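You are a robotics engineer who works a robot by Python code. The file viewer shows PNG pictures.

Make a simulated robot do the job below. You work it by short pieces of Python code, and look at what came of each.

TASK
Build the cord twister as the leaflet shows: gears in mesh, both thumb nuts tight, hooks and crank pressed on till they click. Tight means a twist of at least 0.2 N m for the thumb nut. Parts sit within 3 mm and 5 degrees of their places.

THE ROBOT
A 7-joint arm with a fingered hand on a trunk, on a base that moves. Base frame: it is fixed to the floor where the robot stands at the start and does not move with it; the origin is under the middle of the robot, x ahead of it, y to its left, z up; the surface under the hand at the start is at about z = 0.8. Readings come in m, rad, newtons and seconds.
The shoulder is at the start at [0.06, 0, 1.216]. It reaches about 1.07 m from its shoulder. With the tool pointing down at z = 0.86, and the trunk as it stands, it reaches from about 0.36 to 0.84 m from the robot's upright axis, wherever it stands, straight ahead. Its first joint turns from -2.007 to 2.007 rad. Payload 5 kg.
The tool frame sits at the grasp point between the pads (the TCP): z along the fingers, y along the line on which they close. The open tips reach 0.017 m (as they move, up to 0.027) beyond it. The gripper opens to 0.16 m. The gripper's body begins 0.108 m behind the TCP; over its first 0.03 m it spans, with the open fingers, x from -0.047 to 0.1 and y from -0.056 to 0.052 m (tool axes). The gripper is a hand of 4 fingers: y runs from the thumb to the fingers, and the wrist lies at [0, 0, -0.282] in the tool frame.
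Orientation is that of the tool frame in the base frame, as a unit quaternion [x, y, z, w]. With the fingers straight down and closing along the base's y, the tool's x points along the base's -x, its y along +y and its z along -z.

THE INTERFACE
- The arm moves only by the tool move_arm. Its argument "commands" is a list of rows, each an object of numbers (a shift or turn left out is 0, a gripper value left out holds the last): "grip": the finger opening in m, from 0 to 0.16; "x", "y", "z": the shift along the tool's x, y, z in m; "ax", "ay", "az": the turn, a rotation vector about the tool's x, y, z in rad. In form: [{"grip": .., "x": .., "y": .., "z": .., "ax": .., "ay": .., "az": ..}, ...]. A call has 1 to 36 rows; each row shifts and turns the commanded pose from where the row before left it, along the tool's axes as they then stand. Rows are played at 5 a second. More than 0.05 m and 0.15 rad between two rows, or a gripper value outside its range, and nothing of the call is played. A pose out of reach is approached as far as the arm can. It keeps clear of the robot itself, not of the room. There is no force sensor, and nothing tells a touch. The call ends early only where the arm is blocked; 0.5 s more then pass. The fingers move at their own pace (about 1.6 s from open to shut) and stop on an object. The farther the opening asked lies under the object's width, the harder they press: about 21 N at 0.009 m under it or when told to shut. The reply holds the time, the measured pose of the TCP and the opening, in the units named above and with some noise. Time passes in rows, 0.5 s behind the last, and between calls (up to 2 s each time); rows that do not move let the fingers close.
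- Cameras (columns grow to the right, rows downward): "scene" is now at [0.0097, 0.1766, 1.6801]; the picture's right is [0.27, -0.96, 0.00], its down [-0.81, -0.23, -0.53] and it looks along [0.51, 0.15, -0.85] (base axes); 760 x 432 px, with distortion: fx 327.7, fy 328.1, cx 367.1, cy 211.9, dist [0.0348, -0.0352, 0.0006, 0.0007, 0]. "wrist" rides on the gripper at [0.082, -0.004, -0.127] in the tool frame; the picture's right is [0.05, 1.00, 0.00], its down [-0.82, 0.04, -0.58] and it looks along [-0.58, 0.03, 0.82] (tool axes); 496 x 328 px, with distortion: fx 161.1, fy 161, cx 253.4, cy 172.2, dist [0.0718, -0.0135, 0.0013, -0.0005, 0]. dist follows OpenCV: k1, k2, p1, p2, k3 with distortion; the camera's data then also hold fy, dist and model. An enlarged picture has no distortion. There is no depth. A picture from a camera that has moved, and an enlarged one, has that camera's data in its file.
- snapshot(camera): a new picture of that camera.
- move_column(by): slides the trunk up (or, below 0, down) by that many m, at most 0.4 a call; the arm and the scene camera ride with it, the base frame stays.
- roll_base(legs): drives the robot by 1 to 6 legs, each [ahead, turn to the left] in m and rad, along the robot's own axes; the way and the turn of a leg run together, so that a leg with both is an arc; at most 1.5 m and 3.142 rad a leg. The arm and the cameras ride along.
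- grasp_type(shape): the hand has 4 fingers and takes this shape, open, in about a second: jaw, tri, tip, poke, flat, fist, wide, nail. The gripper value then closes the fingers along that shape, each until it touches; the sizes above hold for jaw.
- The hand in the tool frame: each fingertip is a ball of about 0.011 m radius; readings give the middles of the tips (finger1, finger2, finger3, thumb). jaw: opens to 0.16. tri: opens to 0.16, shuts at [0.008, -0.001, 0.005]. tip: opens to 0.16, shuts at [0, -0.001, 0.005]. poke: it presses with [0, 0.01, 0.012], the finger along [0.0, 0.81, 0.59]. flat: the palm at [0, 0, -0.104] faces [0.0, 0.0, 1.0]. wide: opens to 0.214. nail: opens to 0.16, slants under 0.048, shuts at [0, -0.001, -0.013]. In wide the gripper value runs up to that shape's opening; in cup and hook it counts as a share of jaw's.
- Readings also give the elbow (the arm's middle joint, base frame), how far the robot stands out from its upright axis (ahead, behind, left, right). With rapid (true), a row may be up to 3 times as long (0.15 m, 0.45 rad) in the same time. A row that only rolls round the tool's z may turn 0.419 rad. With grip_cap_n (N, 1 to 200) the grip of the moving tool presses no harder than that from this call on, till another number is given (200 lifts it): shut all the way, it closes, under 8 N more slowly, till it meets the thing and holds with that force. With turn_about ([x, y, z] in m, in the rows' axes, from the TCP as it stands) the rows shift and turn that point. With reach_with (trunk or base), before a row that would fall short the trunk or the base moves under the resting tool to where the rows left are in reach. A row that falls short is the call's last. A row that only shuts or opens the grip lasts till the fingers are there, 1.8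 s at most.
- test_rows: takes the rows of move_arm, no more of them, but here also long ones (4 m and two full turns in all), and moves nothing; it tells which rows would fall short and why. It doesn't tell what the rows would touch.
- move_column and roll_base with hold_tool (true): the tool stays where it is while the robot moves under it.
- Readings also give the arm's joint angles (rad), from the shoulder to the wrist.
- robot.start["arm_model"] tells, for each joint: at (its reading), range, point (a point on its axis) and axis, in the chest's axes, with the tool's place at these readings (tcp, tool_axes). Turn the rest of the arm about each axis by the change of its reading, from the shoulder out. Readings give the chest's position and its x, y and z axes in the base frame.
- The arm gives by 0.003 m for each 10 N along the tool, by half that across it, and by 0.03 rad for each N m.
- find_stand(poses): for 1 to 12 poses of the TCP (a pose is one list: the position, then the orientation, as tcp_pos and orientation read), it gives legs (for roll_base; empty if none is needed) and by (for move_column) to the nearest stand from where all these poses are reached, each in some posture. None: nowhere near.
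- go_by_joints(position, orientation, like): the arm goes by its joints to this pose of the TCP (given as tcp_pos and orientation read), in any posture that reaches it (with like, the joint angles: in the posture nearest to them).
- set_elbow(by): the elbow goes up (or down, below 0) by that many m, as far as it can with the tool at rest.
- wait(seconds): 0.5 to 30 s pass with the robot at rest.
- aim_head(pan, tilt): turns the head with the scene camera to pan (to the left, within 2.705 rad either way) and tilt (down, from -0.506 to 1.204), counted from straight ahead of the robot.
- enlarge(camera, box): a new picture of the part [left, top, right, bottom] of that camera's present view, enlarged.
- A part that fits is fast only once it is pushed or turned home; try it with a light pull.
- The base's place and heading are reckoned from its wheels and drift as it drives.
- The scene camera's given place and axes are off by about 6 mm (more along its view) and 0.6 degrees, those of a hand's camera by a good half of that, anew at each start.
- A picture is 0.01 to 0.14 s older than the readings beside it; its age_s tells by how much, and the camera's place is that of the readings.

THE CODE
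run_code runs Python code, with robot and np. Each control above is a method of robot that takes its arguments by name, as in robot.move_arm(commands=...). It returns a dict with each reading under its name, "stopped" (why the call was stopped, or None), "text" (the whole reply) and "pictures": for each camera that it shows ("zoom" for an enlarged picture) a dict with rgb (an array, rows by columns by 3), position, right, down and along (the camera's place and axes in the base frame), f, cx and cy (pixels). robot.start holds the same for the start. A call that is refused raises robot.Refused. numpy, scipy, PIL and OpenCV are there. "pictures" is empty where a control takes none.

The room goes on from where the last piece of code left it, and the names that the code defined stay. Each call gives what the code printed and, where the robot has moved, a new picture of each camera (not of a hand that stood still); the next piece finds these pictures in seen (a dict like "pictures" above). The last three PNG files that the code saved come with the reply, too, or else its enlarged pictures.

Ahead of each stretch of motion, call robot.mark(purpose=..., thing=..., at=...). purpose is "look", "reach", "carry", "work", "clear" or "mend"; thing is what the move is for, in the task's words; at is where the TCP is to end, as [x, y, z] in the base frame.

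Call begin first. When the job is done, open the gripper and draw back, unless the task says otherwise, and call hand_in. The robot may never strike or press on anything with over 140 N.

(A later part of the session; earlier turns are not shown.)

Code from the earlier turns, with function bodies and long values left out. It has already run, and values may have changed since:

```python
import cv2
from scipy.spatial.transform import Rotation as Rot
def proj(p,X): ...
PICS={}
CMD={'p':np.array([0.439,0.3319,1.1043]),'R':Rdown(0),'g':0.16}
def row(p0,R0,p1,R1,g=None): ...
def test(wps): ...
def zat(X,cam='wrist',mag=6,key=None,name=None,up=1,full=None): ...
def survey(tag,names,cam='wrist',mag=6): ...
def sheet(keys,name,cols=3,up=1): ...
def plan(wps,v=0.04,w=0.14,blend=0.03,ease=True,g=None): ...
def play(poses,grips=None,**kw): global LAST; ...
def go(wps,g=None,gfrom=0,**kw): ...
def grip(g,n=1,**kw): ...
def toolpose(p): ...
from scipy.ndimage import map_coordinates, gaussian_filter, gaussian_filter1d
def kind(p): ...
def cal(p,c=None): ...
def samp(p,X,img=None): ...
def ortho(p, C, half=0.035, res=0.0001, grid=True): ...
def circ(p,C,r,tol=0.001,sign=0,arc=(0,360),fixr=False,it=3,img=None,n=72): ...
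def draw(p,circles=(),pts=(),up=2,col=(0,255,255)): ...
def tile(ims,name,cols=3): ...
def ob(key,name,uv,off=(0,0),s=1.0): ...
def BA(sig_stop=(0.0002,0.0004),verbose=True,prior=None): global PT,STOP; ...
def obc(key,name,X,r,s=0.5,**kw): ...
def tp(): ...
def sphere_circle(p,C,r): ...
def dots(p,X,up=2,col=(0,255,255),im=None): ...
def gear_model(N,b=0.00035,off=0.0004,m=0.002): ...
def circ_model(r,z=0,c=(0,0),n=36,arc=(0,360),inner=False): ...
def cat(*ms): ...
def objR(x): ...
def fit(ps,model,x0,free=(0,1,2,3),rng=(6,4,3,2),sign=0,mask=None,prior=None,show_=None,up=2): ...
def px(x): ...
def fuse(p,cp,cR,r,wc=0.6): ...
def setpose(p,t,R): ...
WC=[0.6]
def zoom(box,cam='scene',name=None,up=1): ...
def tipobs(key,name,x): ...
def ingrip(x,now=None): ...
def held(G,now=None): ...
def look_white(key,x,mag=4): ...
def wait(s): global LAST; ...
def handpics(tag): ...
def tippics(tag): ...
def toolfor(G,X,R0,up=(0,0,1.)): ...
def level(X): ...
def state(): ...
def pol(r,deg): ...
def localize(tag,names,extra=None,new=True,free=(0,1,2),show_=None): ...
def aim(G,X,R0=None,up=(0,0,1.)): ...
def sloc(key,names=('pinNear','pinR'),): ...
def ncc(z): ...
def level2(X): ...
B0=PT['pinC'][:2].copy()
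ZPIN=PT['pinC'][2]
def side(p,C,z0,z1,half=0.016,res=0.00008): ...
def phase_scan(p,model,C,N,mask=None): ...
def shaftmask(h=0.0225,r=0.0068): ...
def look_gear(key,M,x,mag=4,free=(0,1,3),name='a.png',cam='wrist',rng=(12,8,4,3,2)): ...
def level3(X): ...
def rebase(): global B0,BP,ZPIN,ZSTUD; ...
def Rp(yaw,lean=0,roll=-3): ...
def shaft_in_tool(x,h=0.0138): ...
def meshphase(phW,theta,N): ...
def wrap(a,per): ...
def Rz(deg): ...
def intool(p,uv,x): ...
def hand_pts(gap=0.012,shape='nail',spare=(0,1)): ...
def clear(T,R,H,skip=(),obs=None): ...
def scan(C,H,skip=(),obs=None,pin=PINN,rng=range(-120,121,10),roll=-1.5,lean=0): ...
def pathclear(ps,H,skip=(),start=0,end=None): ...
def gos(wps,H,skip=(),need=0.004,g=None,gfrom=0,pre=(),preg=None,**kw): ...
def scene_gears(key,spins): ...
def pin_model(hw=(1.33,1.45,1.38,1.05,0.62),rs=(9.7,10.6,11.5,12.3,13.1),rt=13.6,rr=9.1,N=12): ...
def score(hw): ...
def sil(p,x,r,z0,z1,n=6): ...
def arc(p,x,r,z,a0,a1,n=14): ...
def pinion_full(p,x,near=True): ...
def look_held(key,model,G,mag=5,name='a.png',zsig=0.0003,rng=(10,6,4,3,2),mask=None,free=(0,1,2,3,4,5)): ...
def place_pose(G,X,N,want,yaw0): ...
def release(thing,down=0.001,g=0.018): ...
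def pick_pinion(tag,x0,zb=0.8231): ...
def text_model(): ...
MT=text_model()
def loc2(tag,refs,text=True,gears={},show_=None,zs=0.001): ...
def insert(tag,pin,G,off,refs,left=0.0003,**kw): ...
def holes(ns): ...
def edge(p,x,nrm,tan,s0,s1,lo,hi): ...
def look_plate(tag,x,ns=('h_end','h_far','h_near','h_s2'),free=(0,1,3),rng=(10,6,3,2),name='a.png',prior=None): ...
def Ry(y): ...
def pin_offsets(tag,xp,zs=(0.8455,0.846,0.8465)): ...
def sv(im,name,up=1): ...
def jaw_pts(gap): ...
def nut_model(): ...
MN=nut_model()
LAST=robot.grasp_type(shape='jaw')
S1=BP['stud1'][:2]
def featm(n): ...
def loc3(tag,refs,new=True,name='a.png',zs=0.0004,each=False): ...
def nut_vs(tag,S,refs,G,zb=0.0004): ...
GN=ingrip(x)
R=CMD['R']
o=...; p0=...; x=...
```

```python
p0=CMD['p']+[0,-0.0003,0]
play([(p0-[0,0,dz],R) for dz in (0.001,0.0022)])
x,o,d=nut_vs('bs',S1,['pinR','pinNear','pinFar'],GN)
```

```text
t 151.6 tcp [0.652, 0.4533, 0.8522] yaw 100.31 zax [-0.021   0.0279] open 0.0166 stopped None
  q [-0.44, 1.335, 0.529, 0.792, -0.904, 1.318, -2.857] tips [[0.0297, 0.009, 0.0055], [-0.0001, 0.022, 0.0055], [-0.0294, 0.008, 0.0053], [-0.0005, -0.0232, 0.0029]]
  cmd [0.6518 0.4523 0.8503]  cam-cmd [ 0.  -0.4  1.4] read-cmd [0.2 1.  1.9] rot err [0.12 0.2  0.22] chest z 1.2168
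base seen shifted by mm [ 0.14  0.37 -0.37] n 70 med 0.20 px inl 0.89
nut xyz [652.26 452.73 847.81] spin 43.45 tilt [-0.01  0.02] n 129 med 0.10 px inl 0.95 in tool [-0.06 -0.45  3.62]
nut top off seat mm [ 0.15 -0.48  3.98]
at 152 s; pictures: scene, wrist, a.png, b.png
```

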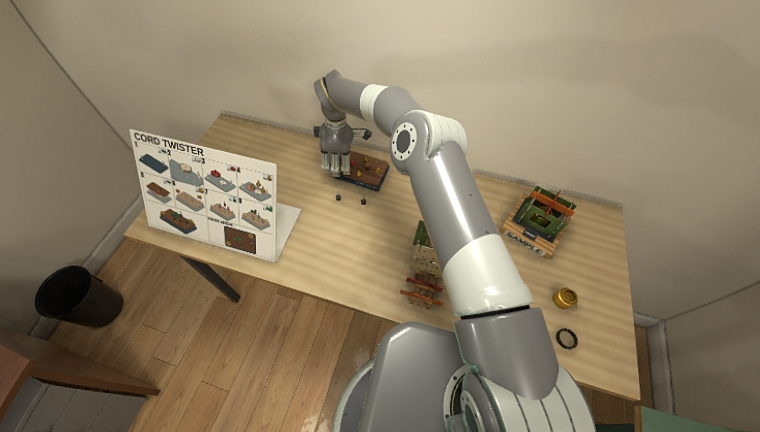

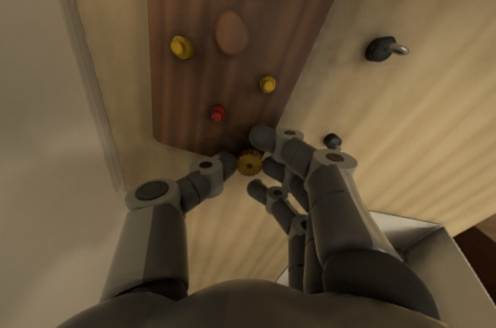

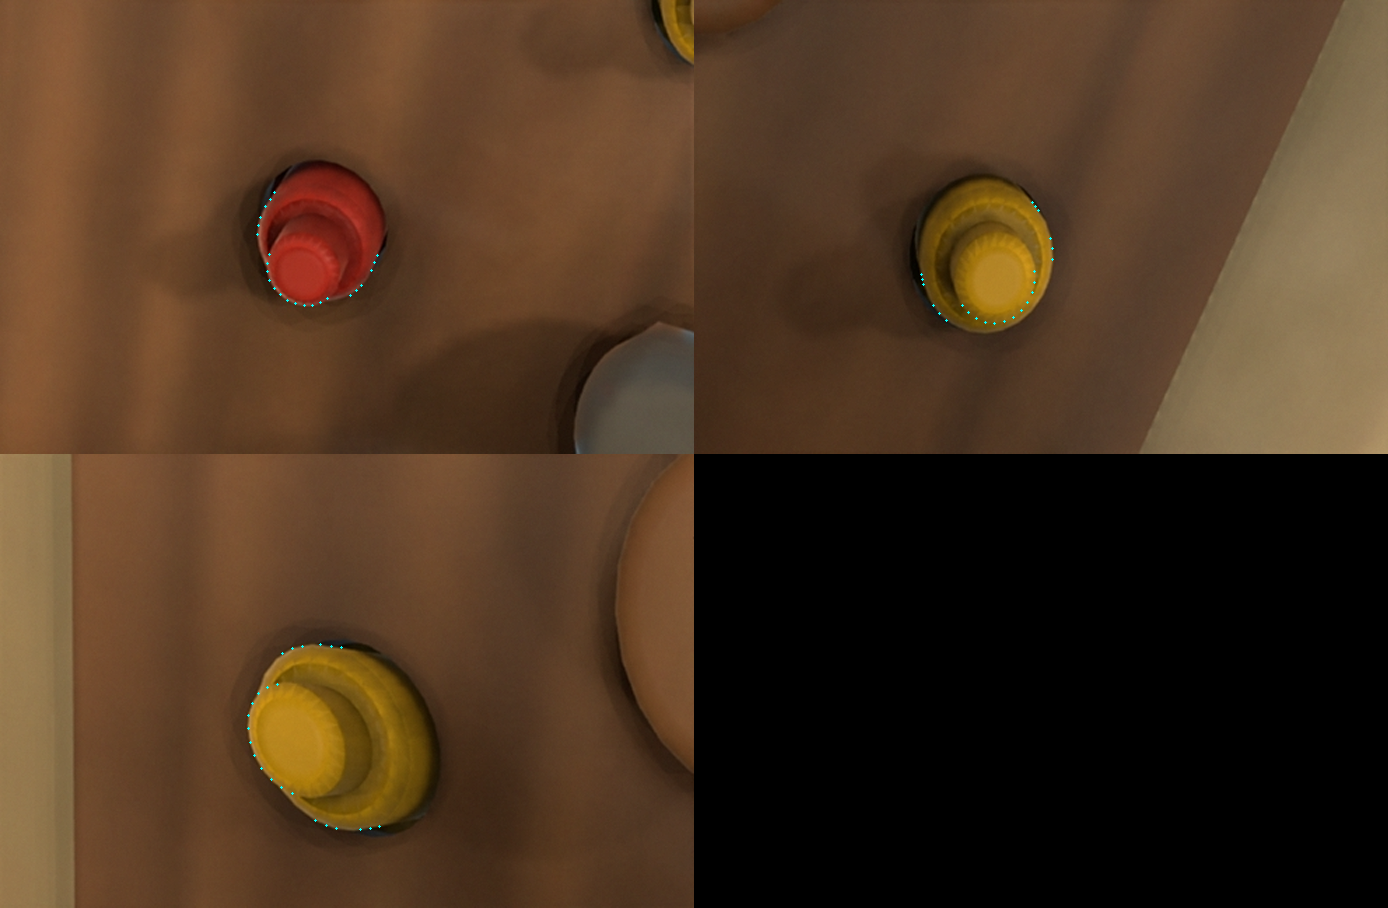

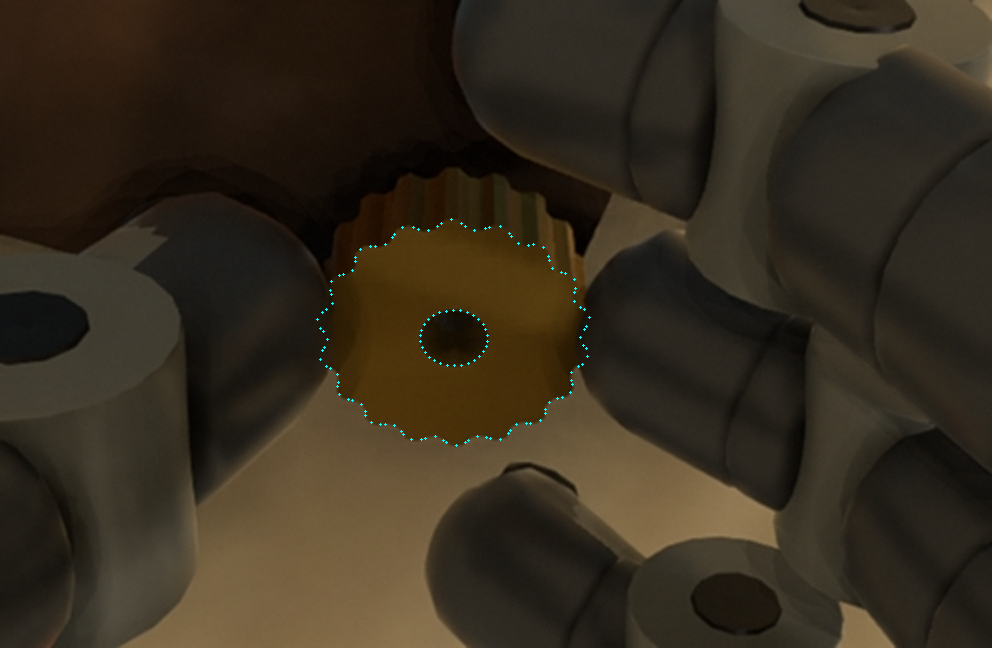

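```python
def yawof(R): return np.degrees(np.arctan2(-R[0,1],R[1,1]))
def roll_rows(deg,dz=0.0,step=20,g=None,ease=True,**kw):
    """turn the hand about its own z (clockwise from above for deg>0)"""
    n=int(np.ceil(abs(deg)/step))+(1 if ease else 0); st=np.ones(n)
    if ease and n>=3: st[0]=st[-1]=0.5
    s=np.cumsum(st)/st.sum(); p0,R0=CMD['p'].copy(),CMD['R'].copy()
    ps=[(p0+R0[:,2]*dz*f,R0@Rz(deg*f)) for f in s]
    return ps
def nut_look(tag,S,x0,refs=('pinR','pinNear','pinFar'),name='b.png'):
    z=zat(x0[:3],key='W%s_nut'%tag,mag=5); p=cal(z); best=None
    for s in (0,5,10,15):
        x=x0.copy(); x[3]=x0[3]+np.radians(s); x[4:]=0
        x,i=fit(p,MN,x,free=(0,1,3),rng=(10,6,4)); ims=[]
        x,i=fit(p,MN,x,free=(0,1,2,3),rng=(3,2,2),show_=ims); sc=float(i.split()[-1])*int(i.split()[1])
        if best is None or sc>best[0]: best=(sc,x,i,ims)
    _,x,i,ims=best
    v=x[:3]-np.array(p['position']); x[:3]+=v/v[2]*0.0004
    if name: tile(ims,name,1)
    hs=np.degrees(x[3])-yawof(toolpose(z)[1])
    print('nut',px(x),i,'in tool',(ingrip(x)[0]*1000).round(2),'phase in hand %.2f'%(hs%20),'phase in room %.2f'%(np.degrees(x[3])%20))
    return x
x=nut_look('bs',S1,x)
robot.mark(purpose='work',thing='thumb nut',at=[0.652,0.4527,0.850])
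Rv=Rp(100.1,0,0); pv=np.array([0.6519,0.4526,0.8500])
play([(pv,Rv)],[0.0],grip_cap_n=6)
try:
    play(roll_rows(120,0.0003))
except robot.Refused as e:
    print('refused',e); play(roll_rows(120,0))
x=nut_look('bt',S1,x)
zb=zat(np.r_[S1,0.84],cam='scene',key='Sbt_base',name='c.png',up=1.5)
```

```text
nut xyz [652.25 452.73 847.78] spin 63.46 tilt [0. 0.] n 128 med 0.09 px inl 0.95 in tool [-0.06 -0.45  3.65] phase in hand 3.19 phase in room 3.46
t 152.2 tcp [0.6516, 0.4531, 0.851] yaw 100.23 zax [-0.0018  0.0041] open 0.015 stopped None
  q [-0.457, 1.33, 0.51, 0.798, -0.92, 1.314, -2.833] tips [[0.0298, 0.0068, 0.0047], [-0.0001, 0.022, 0.0055], [-0.0302, 0.0075, 0.0059], [-0.0005, -0.0232, 0.0029]]
  cmd [0.6519 0.4526 0.85  ]  cam-cmd [ 0.5 -0.1  0.5] read-cmd [-0.3  0.5  1. ] rot err [0.23 0.15 0.09] chest z 1.2167
t 154.6 tcp [0.6507, 0.4526, 0.8505] yaw -19.81 zax [-0.0016  0.0023] open 0.0124 stopped None
  q [-0.564, 1.292, 0.229, 0.794, -0.6, 1.267, -0.831] tips [[0.0305, 0.006, 0.0049], [-0.0001, 0.022, 0.0055], [-0.0299, 0.0063, 0.0054], [0.0003, -0.023, 0.0037]]
  cmd [0.6519 0.4526 0.8497]  cam-cmd [-0.7  1.   0.7] read-cmd [-1.2  0.   0.8] rot err [-0.04  0.11  0.12] chest z 1.2168
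nut xyz [650.87 453.48 847.83] spin 67.45 tilt [0. 0.] n 121 med 0.10 px inl 0.96 in tool [0.52 0.38 2.39] phase in hand 7.24 phase in room 7.45
at 155 s; pictures: scene, wrist, b.png, c.png
```

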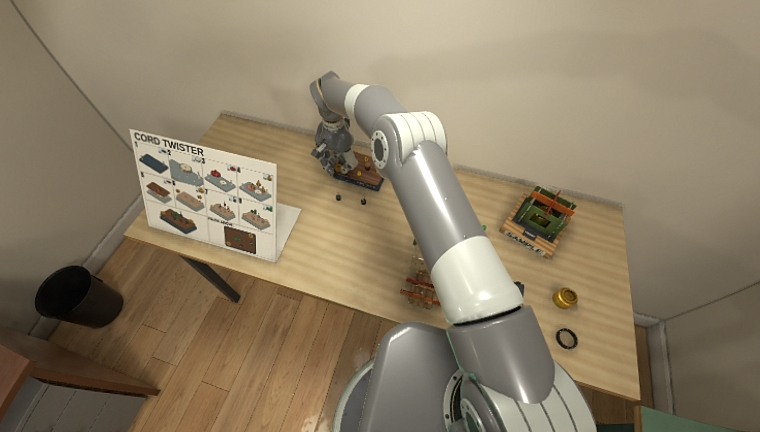

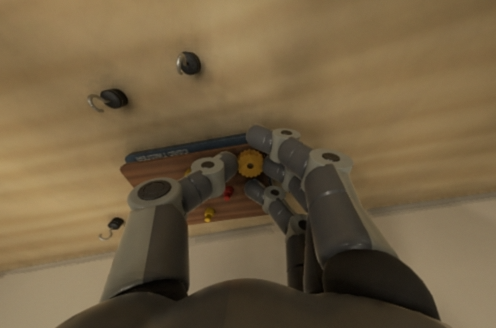

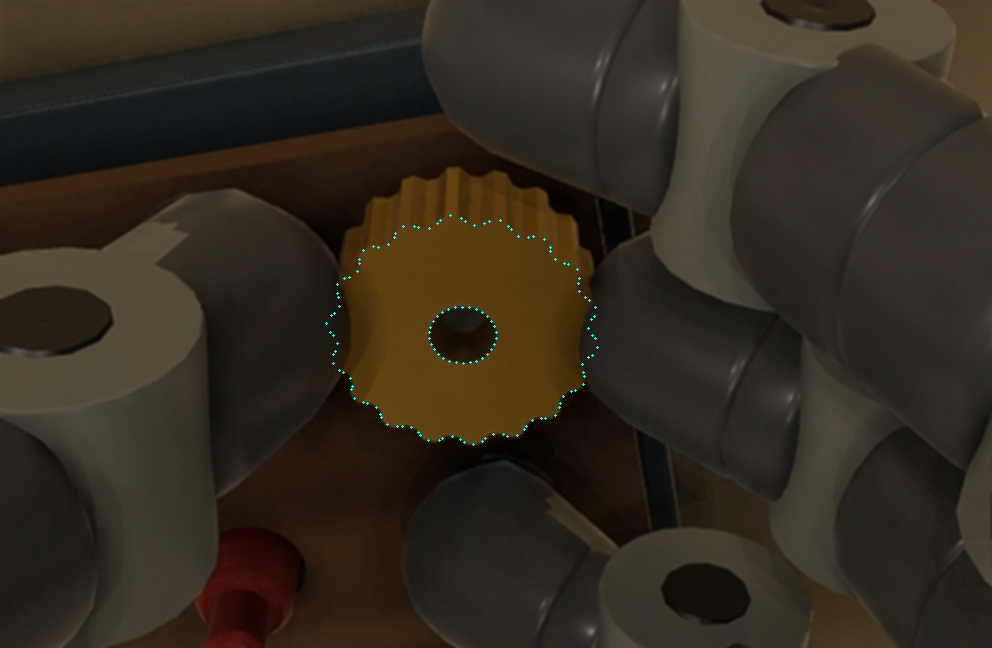

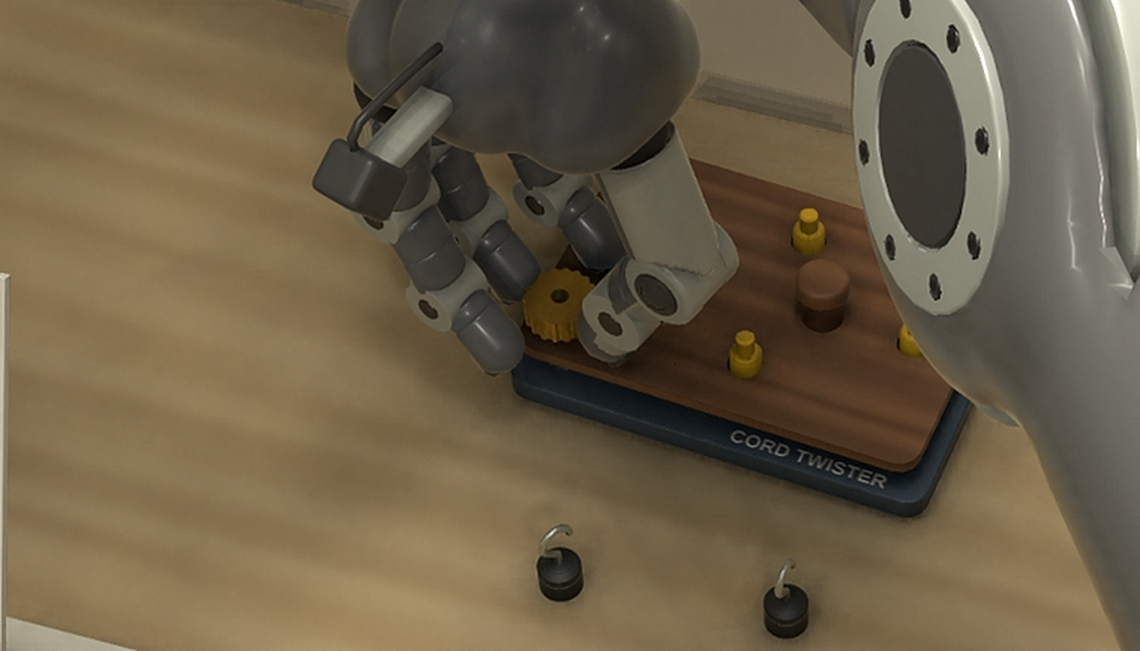

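```python
def scene_nut(key,S,z0,name=None,ref=True):
    p=cal(PICS[key]); ims=[]
    xs,i0=fit(p,MT,np.r_[B0+[0.0008,0.0004],ZPIN,0],free=(0,1),rng=(5,3,2)); sh=xs[:2]-B0
    xr,_=fit(p,MT,xs,free=(0,1,3),rng=(2,2))
    x,i=fit(p,circ_model(0.00331,n=30,inner=True),np.r_[S+sh,z0,0],free=(0,1),rng=(5,3,2),show_=ims,up=2)
    c=np.array(p['position']); v=x[:3]-c; t=((S+sh-c[:2])@v[:2])/(v[:2]@v[:2]); Q=c+t*v
    print('scene: text shift',(sh*1000).round(2),'spin %.2f'%np.degrees(xr[3]),i0,'| nut top z %.2f'%(Q[2]*1000),'lateral',((Q[:2]-S-sh)*1000).round(2),i)
    if name: tile(ims,name,1)
    return Q[2]
scene_nut('Sbt_base',S1,0.848)
print(LAST["joints allow a turn about the tool's z of"])
play(roll_rows(230,0.0007))
x=nut_look('bu',S1,x)
zb=zat(np.r_[S1,0.84],cam='scene',key='Sbu_base'); scene_nut('Sbu_base',S1,0.847,'c.png'); print(LAST["joints allow a turn about the tool's z of"])
```

```text
scene: text shift [0.76 0.21] spin 0.37 n 216 med 0.19 px inl 0.88 | nut top z 848.15 lateral [-0.07  0.17] n 30 med 0.07 px inl 1.00
[4.189, -2.269]
t 157.5 tcp [0.6509, 0.4533, 0.8491] yaw 110.04 zax [0.0028 0.0005] open 0.0123 stopped None
  q [-0.826, 1.319, -0.447, 0.798, 0.126, 1.295, 2.904] tips [[0.0305, 0.006, 0.0049], [-0.0001, 0.022, 0.0055], [-0.0299, 0.0063, 0.0054], [0.0003, -0.023, 0.0037]]
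  cmd [0.6519 0.4526 0.849 ]  cam-cmd [ 0.6  0.6 -1.1] read-cmd [-1.   0.7  0.1] rot err [ 0.07 -0.17 -0.22] chest z 1.2149
nut xyz [652.01 452.58 846.74] spin 60.31 tilt [0. 0.] n 125 med 0.09 px inl 1.00 in tool [ 0.55 -0.07  1.92] phase in hand 10.36 phase in room 0.31
scene: text shift [0.9  0.49] spin 0.01 n 9 med 0.48 px inl 0.89 | nut top z 849.45 lateral [-0.78  1.81] n 1 med 0.43 px inl 1.00
[0.175, -6.283]
at 157 s; pictures: scene, wrist, b.png, c.png
```

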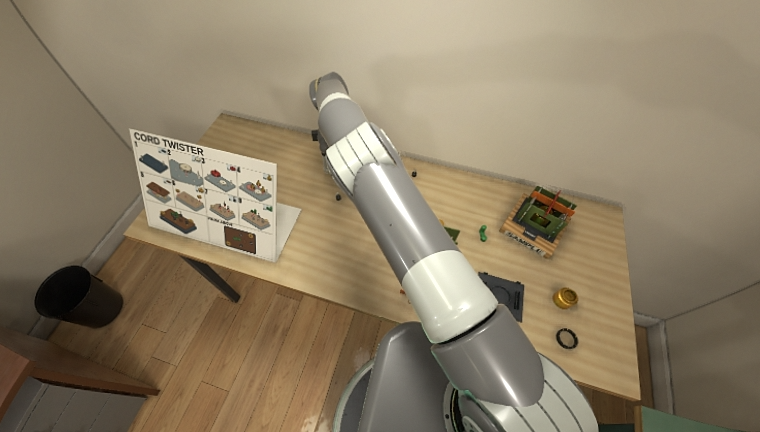

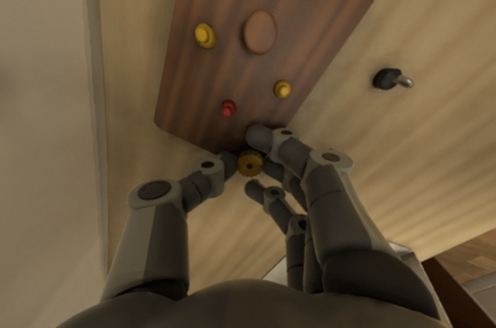

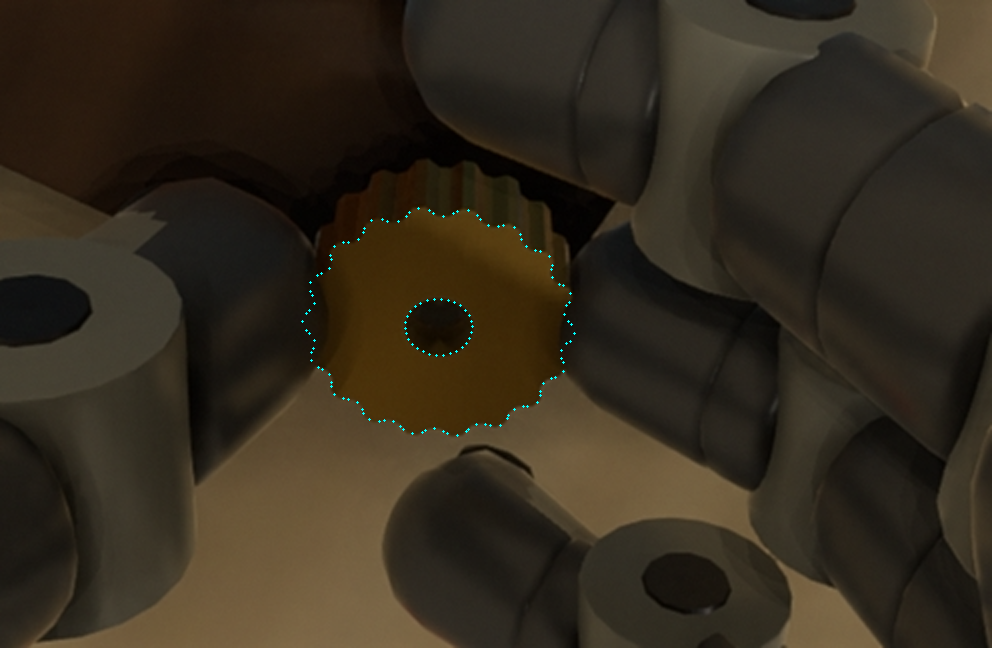

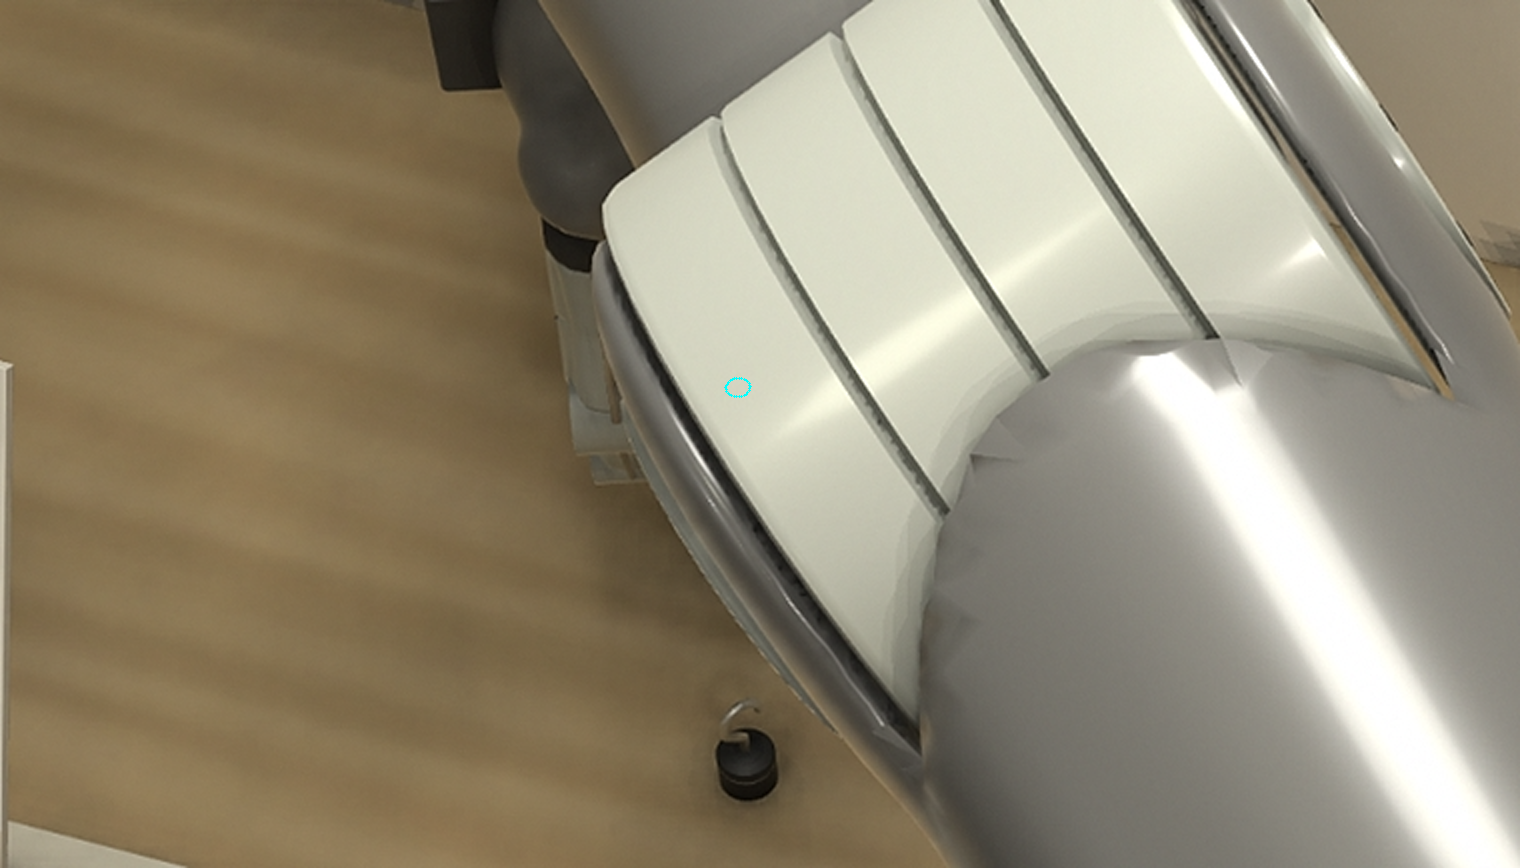

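```python
GN=ingrip(x); x,o,d=nut_vs('bu',S1,['pinR','pinNear','pinFar'],GN)
def wind_back(deg,S,zg,lift=0.016,g=0.034,step=22):
    p0,R0=CMD['p'].copy(),CMD['R'].copy()
    n=int(np.ceil(deg/step))+1; st=np.ones(n); st[0]=st[-1]=0.5; s=np.cumsum(st)/st.sum()
    pe=np.r_[S,zg]; ps=[(p0,R0)]
    up=np.minimum(1,np.minimum(s*deg,(1-s)*deg)/LIFTDEG); up=np.sin(up*np.pi/2)
    for f,u in zip(s,up): ps.append((p0*(1-f)+pe*f+[0,0,lift*u],R0@Rz(-deg*f)))
    return ps,[g]*len(ps)
LIFTDEG=55
ps,gs=wind_back(350,[0.6519,0.4526],0.8482)
print([ (round(yawof(Q)),round(c[0]*1000,1),c[1]) for p_,Q in ps for c in [clear(p_,Q,jaw_pts(0.034),skip=('stud1',))]])
try: play(ps,gs,grip_cap_n=6)
except robot.Refused as e: print('refused',e)
```

```text
base seen shifted by mm [-0.33  0.2  -0.81] n 65 med 0.54 px inl 0.71
nut xyz [652.   452.61 846.69] spin 60.29 tilt [ 0.02 -0.06] n 128 med 0.08 px inl 1.00 in tool [ 0.52 -0.07  1.97]
nut top off seat mm [ 0.36 -0.43  3.29]
[(110, np.float64(19.5), 'pinNear'), (121, np.float64(14.3), 'pinNear'), (143, np.float64(13.4), 'pinNear'), (165, np.float64(5.1), 'red'), (-173, np.float64(5.0), 'red'), (-151, np.float64(13.3), 'red'), (-130, np.float64(12.2), 'red'), (-108, np.float64(7.2), 'red'), (-86, np.float64(3.6), 'red'), (-64, np.float64(11.7), 'red'), (-42, np.float64(25.5), 'red'), (-20, np.float64(26.3), 'pinNear'), (2, np.float64(20.8), 'red'), (24, np.float64(12.5), 'red'), (45, np.float64(9.7), 'red'), (67, np.float64(12.6), 'red'), (89, np.float64(20.4), 'red'), (100, np.float64(25.6), 'pinNear')]
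refused row 2 steps farther than a row can; nothing moved
at 157 s; pictures: scene, wrist, a.png, b.png
```

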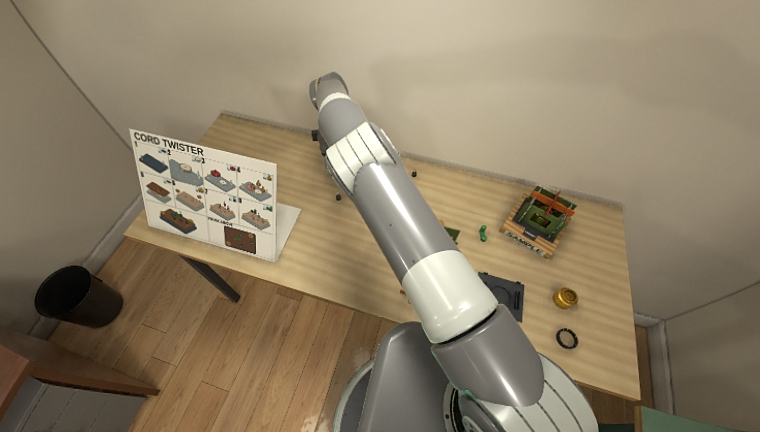

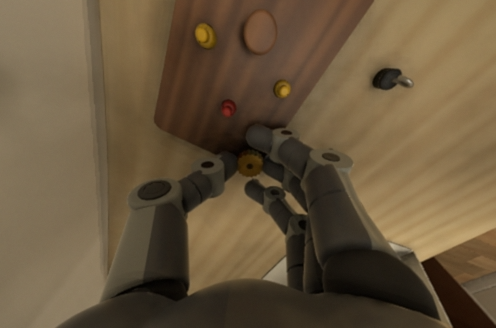

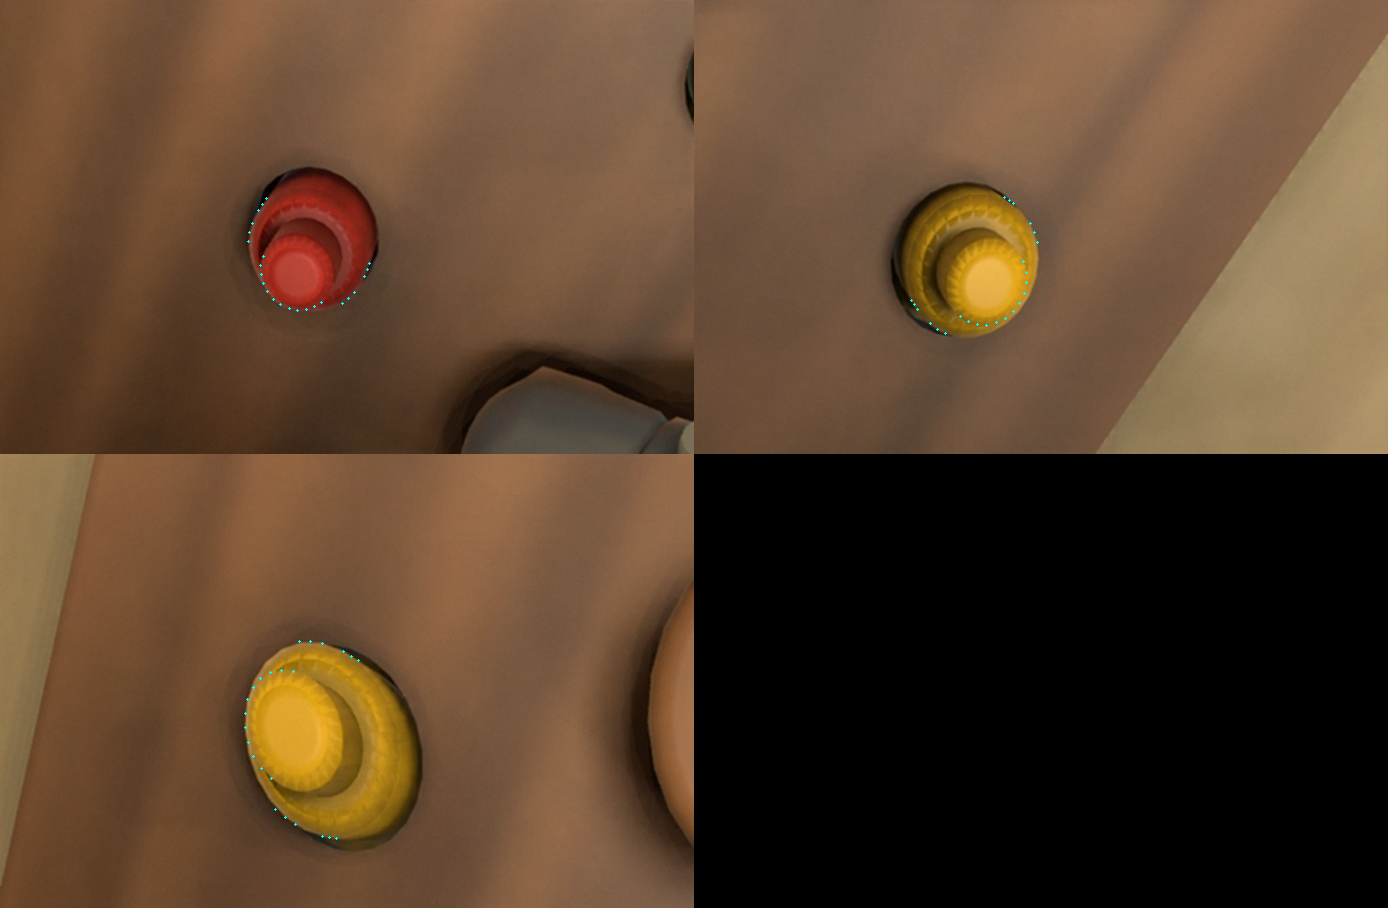

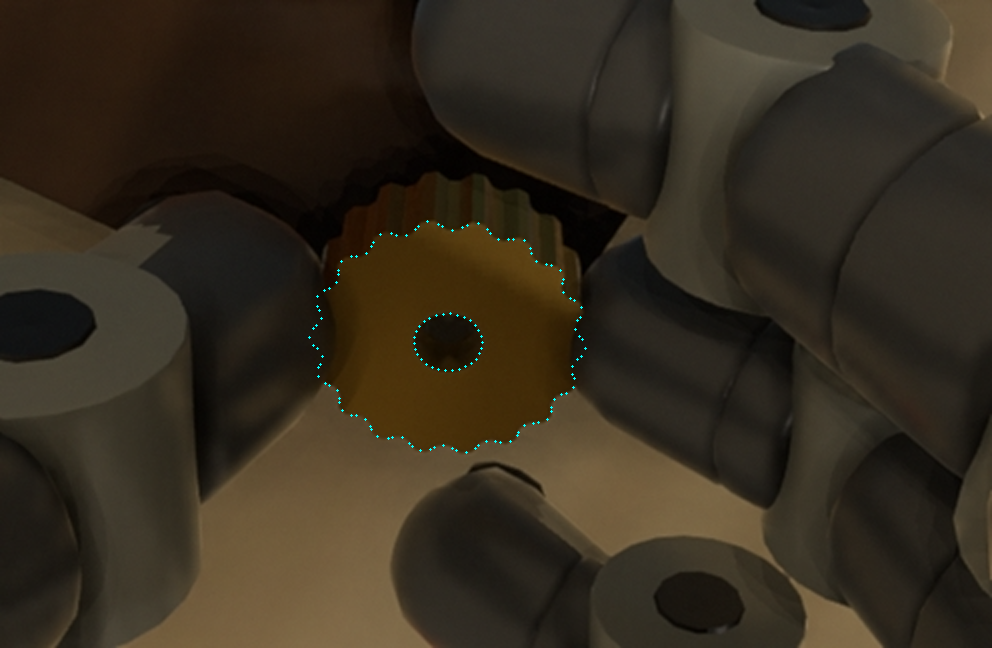

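```python
def wind_back(deg,S,zg,lift=0.014,g=0.034,step=23):
    p0,R0=CMD['p'].copy(),CMD['R'].copy(); pe=np.r_[S,zg]; top=pe+[0,0,lift]
    ps=[(p0,R0),((p0+top)/2-[0,0,0.001],R0@Rz(-4)),(top,R0@Rz(-12))]
    n=int(np.ceil((deg-24)/step))
    ps+=[(top,R0@Rz(-12-(deg-24)*(j+1)/n)) for j in range(n)]
    ps+=[(pe+[0,0,lift*0.4],R0@Rz(-deg+4)),(pe,R0@Rz(-deg))]
    return ps,[g]*len(ps)
SA=np.array([0.6519,0.4526])
ps,gs=wind_back(350,SA,0.8484)
print(min(clear(p_,Q,jaw_pts(0.034),skip=('stud1',)) for p_,Q in ps))
play(ps,gs,grip_cap_n=8)
x=nut_look('bv',S1,x)
grip(0.0,n=1,grip_cap_n=8)
x=nut_look('bw',S1,x)
```

```text
(np.float64(0.0017205643252407917), 'red')
t 162.8 tcp [0.6519, 0.4523, 0.849] yaw 100.23 zax [ 0.0003 -0.0028] open 0.0323 stopped None
  q [-0.475, 1.328, 0.473, 0.791, -0.885, 1.309, -2.838] tips [[0.0299, 0.0273, 0.0067], [0.0, 0.0288, 0.0062], [-0.0296, 0.0267, 0.0069], [-0.0002, -0.0285, 0.005]]
  cmd [0.6519 0.4526 0.8484]  cam-cmd [-1.  -0.5  0.3] read-cmd [ 0.  -0.3  0.6] rot err [-0.26 -0.04  0.18] chest z 1.2149
nut xyz [652.06 452.04 848.11] spin 60.20 tilt [0. 0.] n 136 med 0.08 px inl 0.96 in tool [ 0.35 -0.45  0.59] phase in hand 19.94 phase in room 0.20
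t 163.7 tcp [0.6518, 0.4522, 0.8489] yaw 99.98 zax [ 0.0018 -0.0041] open 0.0223 stopped None
  q [-0.475, 1.328, 0.473, 0.792, -0.885, 1.309, -2.836] tips [[0.0305, 0.0261, 0.0067], [0.0006, 0.0232, 0.0069], [-0.0297, 0.015, 0.0064], [-0.0006, -0.0254, 0.0039]]
  cmd [0.6519 0.4526 0.8484]  cam-cmd [-1.  -0.7  0.3] read-cmd [-0.1 -0.4  0.5] rot err [-0.26 -0.03  0.03] chest z 1.2149
nut xyz [652.22 452.11 848.01] spin 60.16 tilt [0. 0.] n 136 med 0.10 px inl 0.96 in tool [ 0.23 -0.68  0.65] phase in hand 0.10 phase in room 0.16
at 164 s; pictures: scene, wrist, b.png
```

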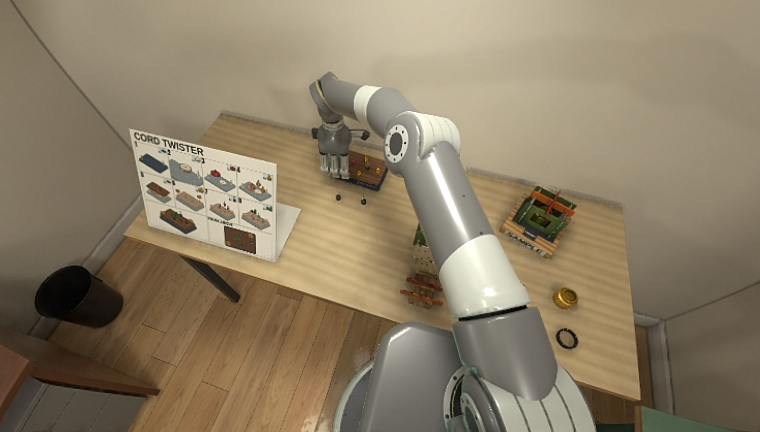

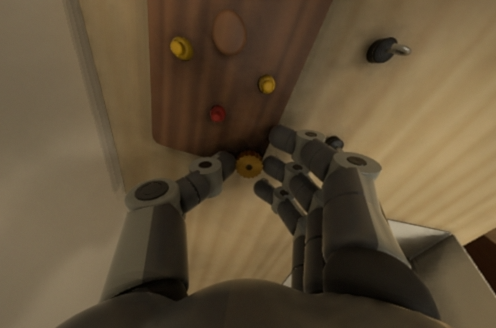

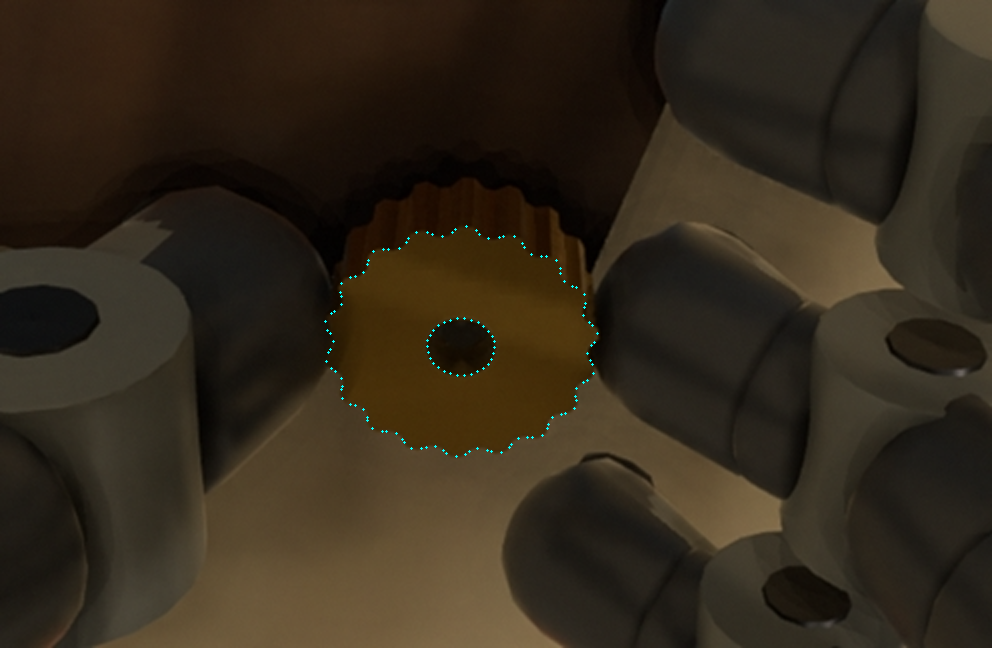

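```python
GN=ingrip(x); x,o,d=nut_vs('bw',S1,['pinR','pinNear','pinFar'],GN)
ims=[]
for k in ('bq','br','bs','bt','bu','bv','bw'):
    p=cal(PICS['W%s_nut'%k]); xx=x.copy()
    xx,i=fit(p,circ_model(0.00331,n=30,inner=True),xx,free=(0,1),rng=(25,14,8,4,2)); u=proj(p,xx[:3])[0].round().astype(int)
    c=p['rgb'][u[1]-30:u[1]+30,u[0]-30:u[0]+30].astype(float); c=np.clip(c*255/np.percentile(c,90),0,255).astype(np.uint8)
    c=cv2.resize(c,None,fx=6,fy=6,interpolation=cv2.INTER_CUBIC); cv2.putText(c,k,(5,20),0,0.7,(255,255,255),2); ims.append(c)
tile(ims,'c.png',4)
```

```text
base seen shifted by mm [ 0.16 -0.08  0.32] n 70 med 0.40 px inl 0.90
nut xyz [652.25 451.96 848.26] spin 60.14 tilt [-0.27 -0.09] n 136 med 0.08 px inl 0.96 in tool [ 0.39 -0.69  0.4 ]
nut top off seat mm [ 0.12 -0.8   3.74]
at 164 s; pictures: a.png, b.png, c.png
```

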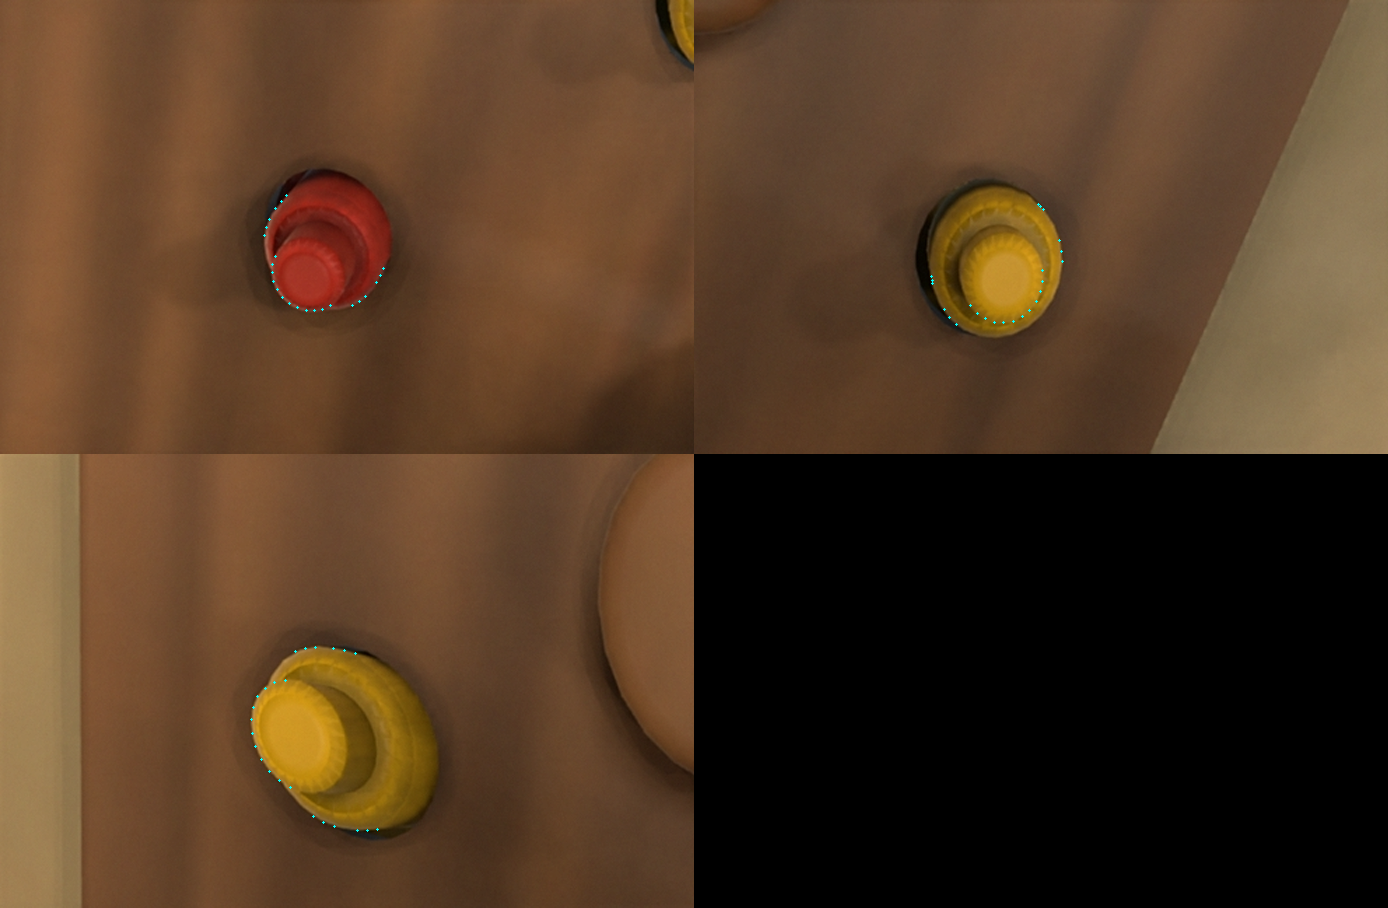

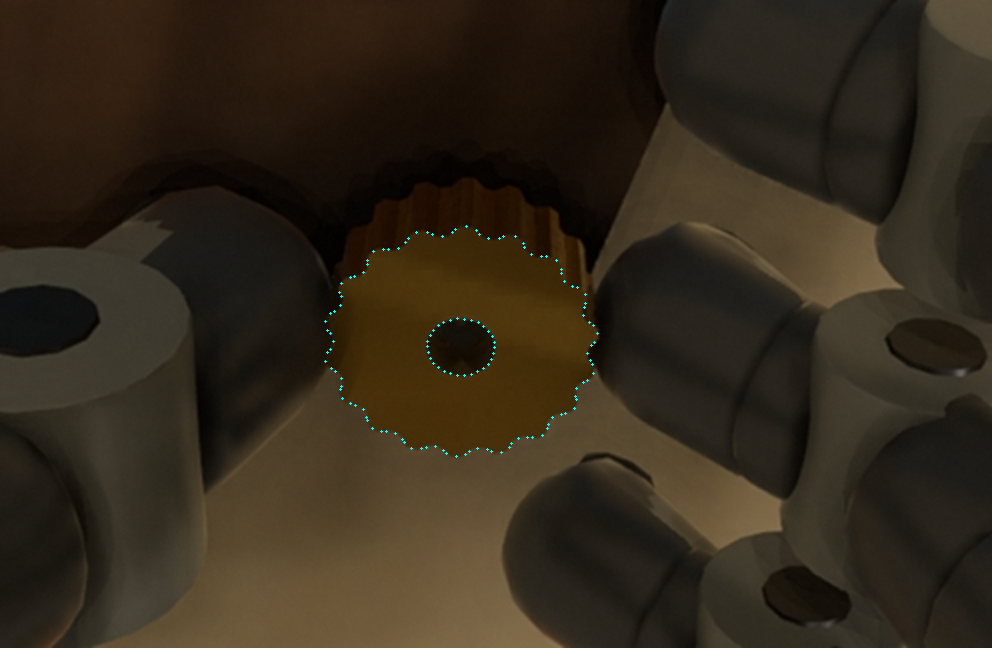

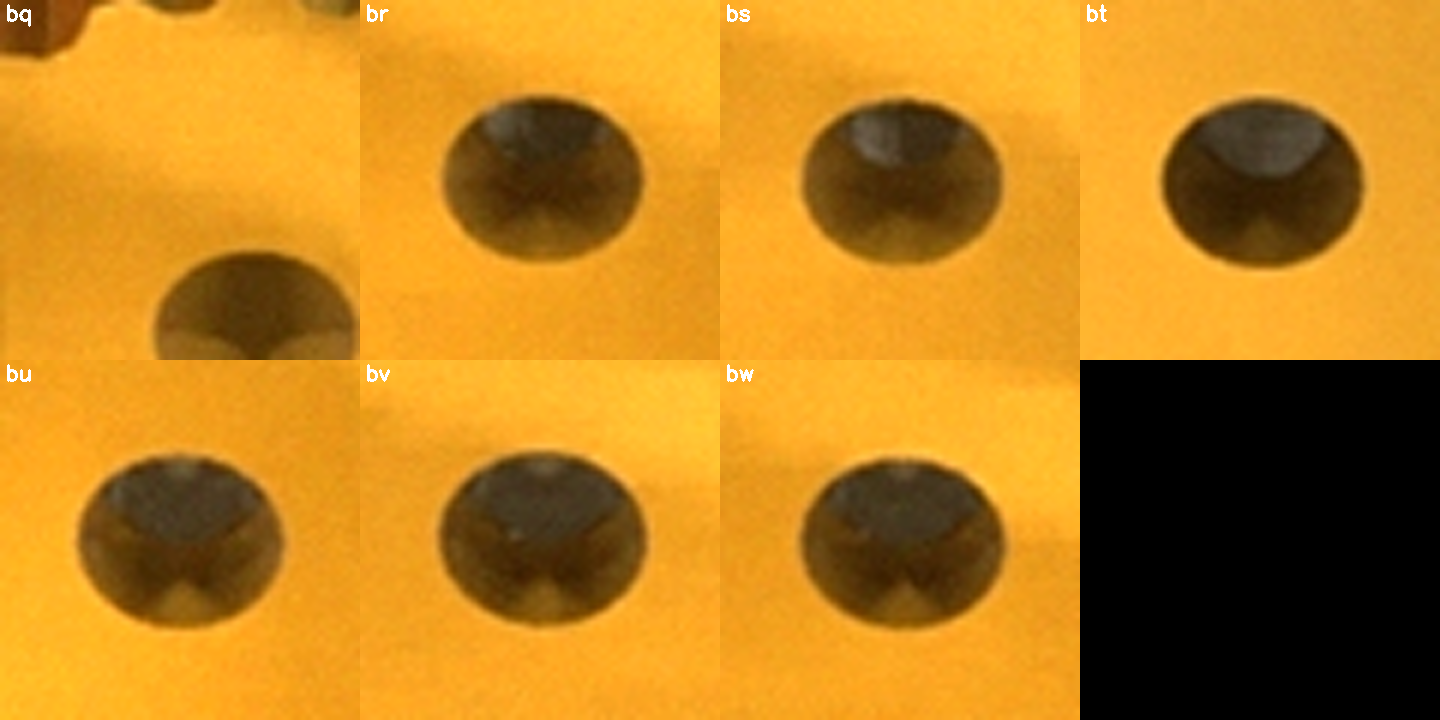

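```python
def bore_gauge(key,x,show_=None):
    p=cal(PICS[key]); xx,i=fit(p,circ_model(0.00331,n=30,inner=True),x,free=(0,1),rng=(4,3,2))
    v=xx[:3]-np.array(p['position']); tn=np.hypot(*v[:2])/-v[2]; e=np.r_[v[:2]/np.hypot(*v[:2]),0]; t=np.array([-e[1],e[0],0])
    s=np.arange(-0.002,0.0029,0.00002); w=np.linspace(-0.0005,0.0005,7)
    V=samp(p,xx[:3]+s[None,:,None]*e+w[:,None,None]*t).mean(0); b=V[:,2]/(V.sum(1)+1e-6)
    g=-gaussian_filter1d(b,6,order=1,mode='nearest'); sr=s[g.argmax()]+0.00003
    h=(0.003-0.001*tn-sr)/tn
    if h<0.0 or True:
        u=proj(p,xx[:3])[0].round().astype(int); c=p['rgb'][u[1]-30:u[1]+30,u[0]-30:u[0]+30].astype(float); c=np.clip(c*255/np.percentile(c,90),0,255).astype(np.uint8)
        c=cv2.resize(c,None,fx=6,fy=6,interpolation=cv2.INTER_CUBIC); cv2.putText(c,'%s %.2f'%(key,h*1000),(5,20),0,0.7,(255,255,255),2); BORES.append(c)
    print('  nut top above stud top %.2f mm'%(h*1000)); return h
BORES=[]; bore_gauge('Wbw_nut',x)
grip(0.0,n=1)
for tag in ('bx','by'):
    play(roll_rows(350,CMD['p'][2]-0.8478,step=22))
    x=nut_look(tag,S1,x); h=bore_gauge('W%s_nut'%tag,x)
    if tag=='by': break
    ps,gs=wind_back(350,SA,0.8478)
    play(ps+[ps[-1]]*3,gs+[0.0]*3,grip_cap_n=8)
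    x=nut_look(tag+'0',S1,x)
tile(BORES,'c.png',4)
```

```text
nut top above stud top 3.59 mm
t 164.5 tcp [0.652, 0.4524, 0.8482] yaw 99.98 zax [ 0.0018 -0.0041] open 0.0208 stopped None
  q [-0.475, 1.33, 0.473, 0.789, -0.885, 1.309, -2.838] tips [[0.0303, 0.0232, 0.0061], [-0.0005, 0.0228, 0.0055], [-0.0297, 0.0085, 0.0053], [0.0004, -0.023, 0.0044]]
  cmd [0.6519 0.4526 0.8484]  cam-cmd [ 0.1 -0.6 -0.2] read-cmd [ 0.1 -0.2 -0.2] rot err [-0.1  -0.07 -0.16] chest z 1.2149
t 168.4 tcp [0.6533, 0.4521, 0.8486] yaw 109.63 zax [-0.0005  0.0028] open 0.0163 stopped None
  q [-0.815, 1.325, -0.431, 0.787, 0.112, 1.297, 2.909] tips [[0.0302, 0.0199, 0.0051], [0.0, 0.0227, 0.0069], [-0.0298, 0.0054, 0.0052], [-0.0001, -0.0209, 0.0037]]
  cmd [0.6519 0.4526 0.8478]  cam-cmd [ 0.2 -0.4  1.2] read-cmd [ 1.4 -0.5  0.8] rot err [ 0.13  0.12 -0.38] chest z 1.2176
nut xyz [651.65 452.13 846.66] spin 56.89 tilt [0. 0.] n 120 med 0.10 px inl 0.99 in tool [-0.14  0.82  1.82] phase in hand 7.21 phase in room 16.89
  nut top above stud top 2.55 mm
t 175.1 tcp [0.6515, 0.4538, 0.8476] yaw 99.82 zax [ 0.0015 -0.0013] open 0.0184 stopped None
  q [-0.461, 1.337, 0.51, 0.794, -0.925, 1.311, -2.82] tips [[0.0306, 0.012, 0.0056], [0.0, 0.0227, 0.0069], [-0.0299, 0.0081, 0.0069], [-0.0007, -0.0261, 0.0039]]
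  cmd [0.6519 0.4526 0.8478]  cam-cmd [-0.4 -0.3  0.6] read-cmd [-0.4  1.2 -0.2] rot err [-0.01  0.01 -0.25] chest z 1.2184
nut xyz [652.56 452.15 846.36] spin 56.99 tilt [0. 0.] n 136 med 0.10 px inl 0.99 in tool [ 0.9  -0.8   1.58] phase in hand 17.15 phase in room 16.99
t 179.1 tcp [0.6495, 0.4581, 0.8475] yaw 110.20 zax [-0.0031  0.0095] open 0.0122 stopped None
  q [-0.82, 1.325, -0.433, 0.791, 0.124, 1.292, 2.904] tips [[0.0303, 0.0035, 0.0048], [-0.0003, 0.0201, 0.0062], [-0.0299, -0.0007, 0.0047], [0.0002, -0.024, 0.0043]]
  cmd [0.6519 0.4526 0.8478]  cam-cmd [-1.   4.9 -1.3] read-cmd [-2.4  5.5 -0.3] rot err [0.53 0.12 0.21] chest z 1.2179
nut xyz [652.5  450.08 847.93] spin 69.32 tilt [0. 0.] n 61 med 0.42 px inl 0.84 in tool [ 6.41  0.45 -0.74] phase in hand 19.05 phase in room 9.32
  nut top above stud top 4.47 mm
at 179 s; pictures: scene, wrist, b.png, c.png
```

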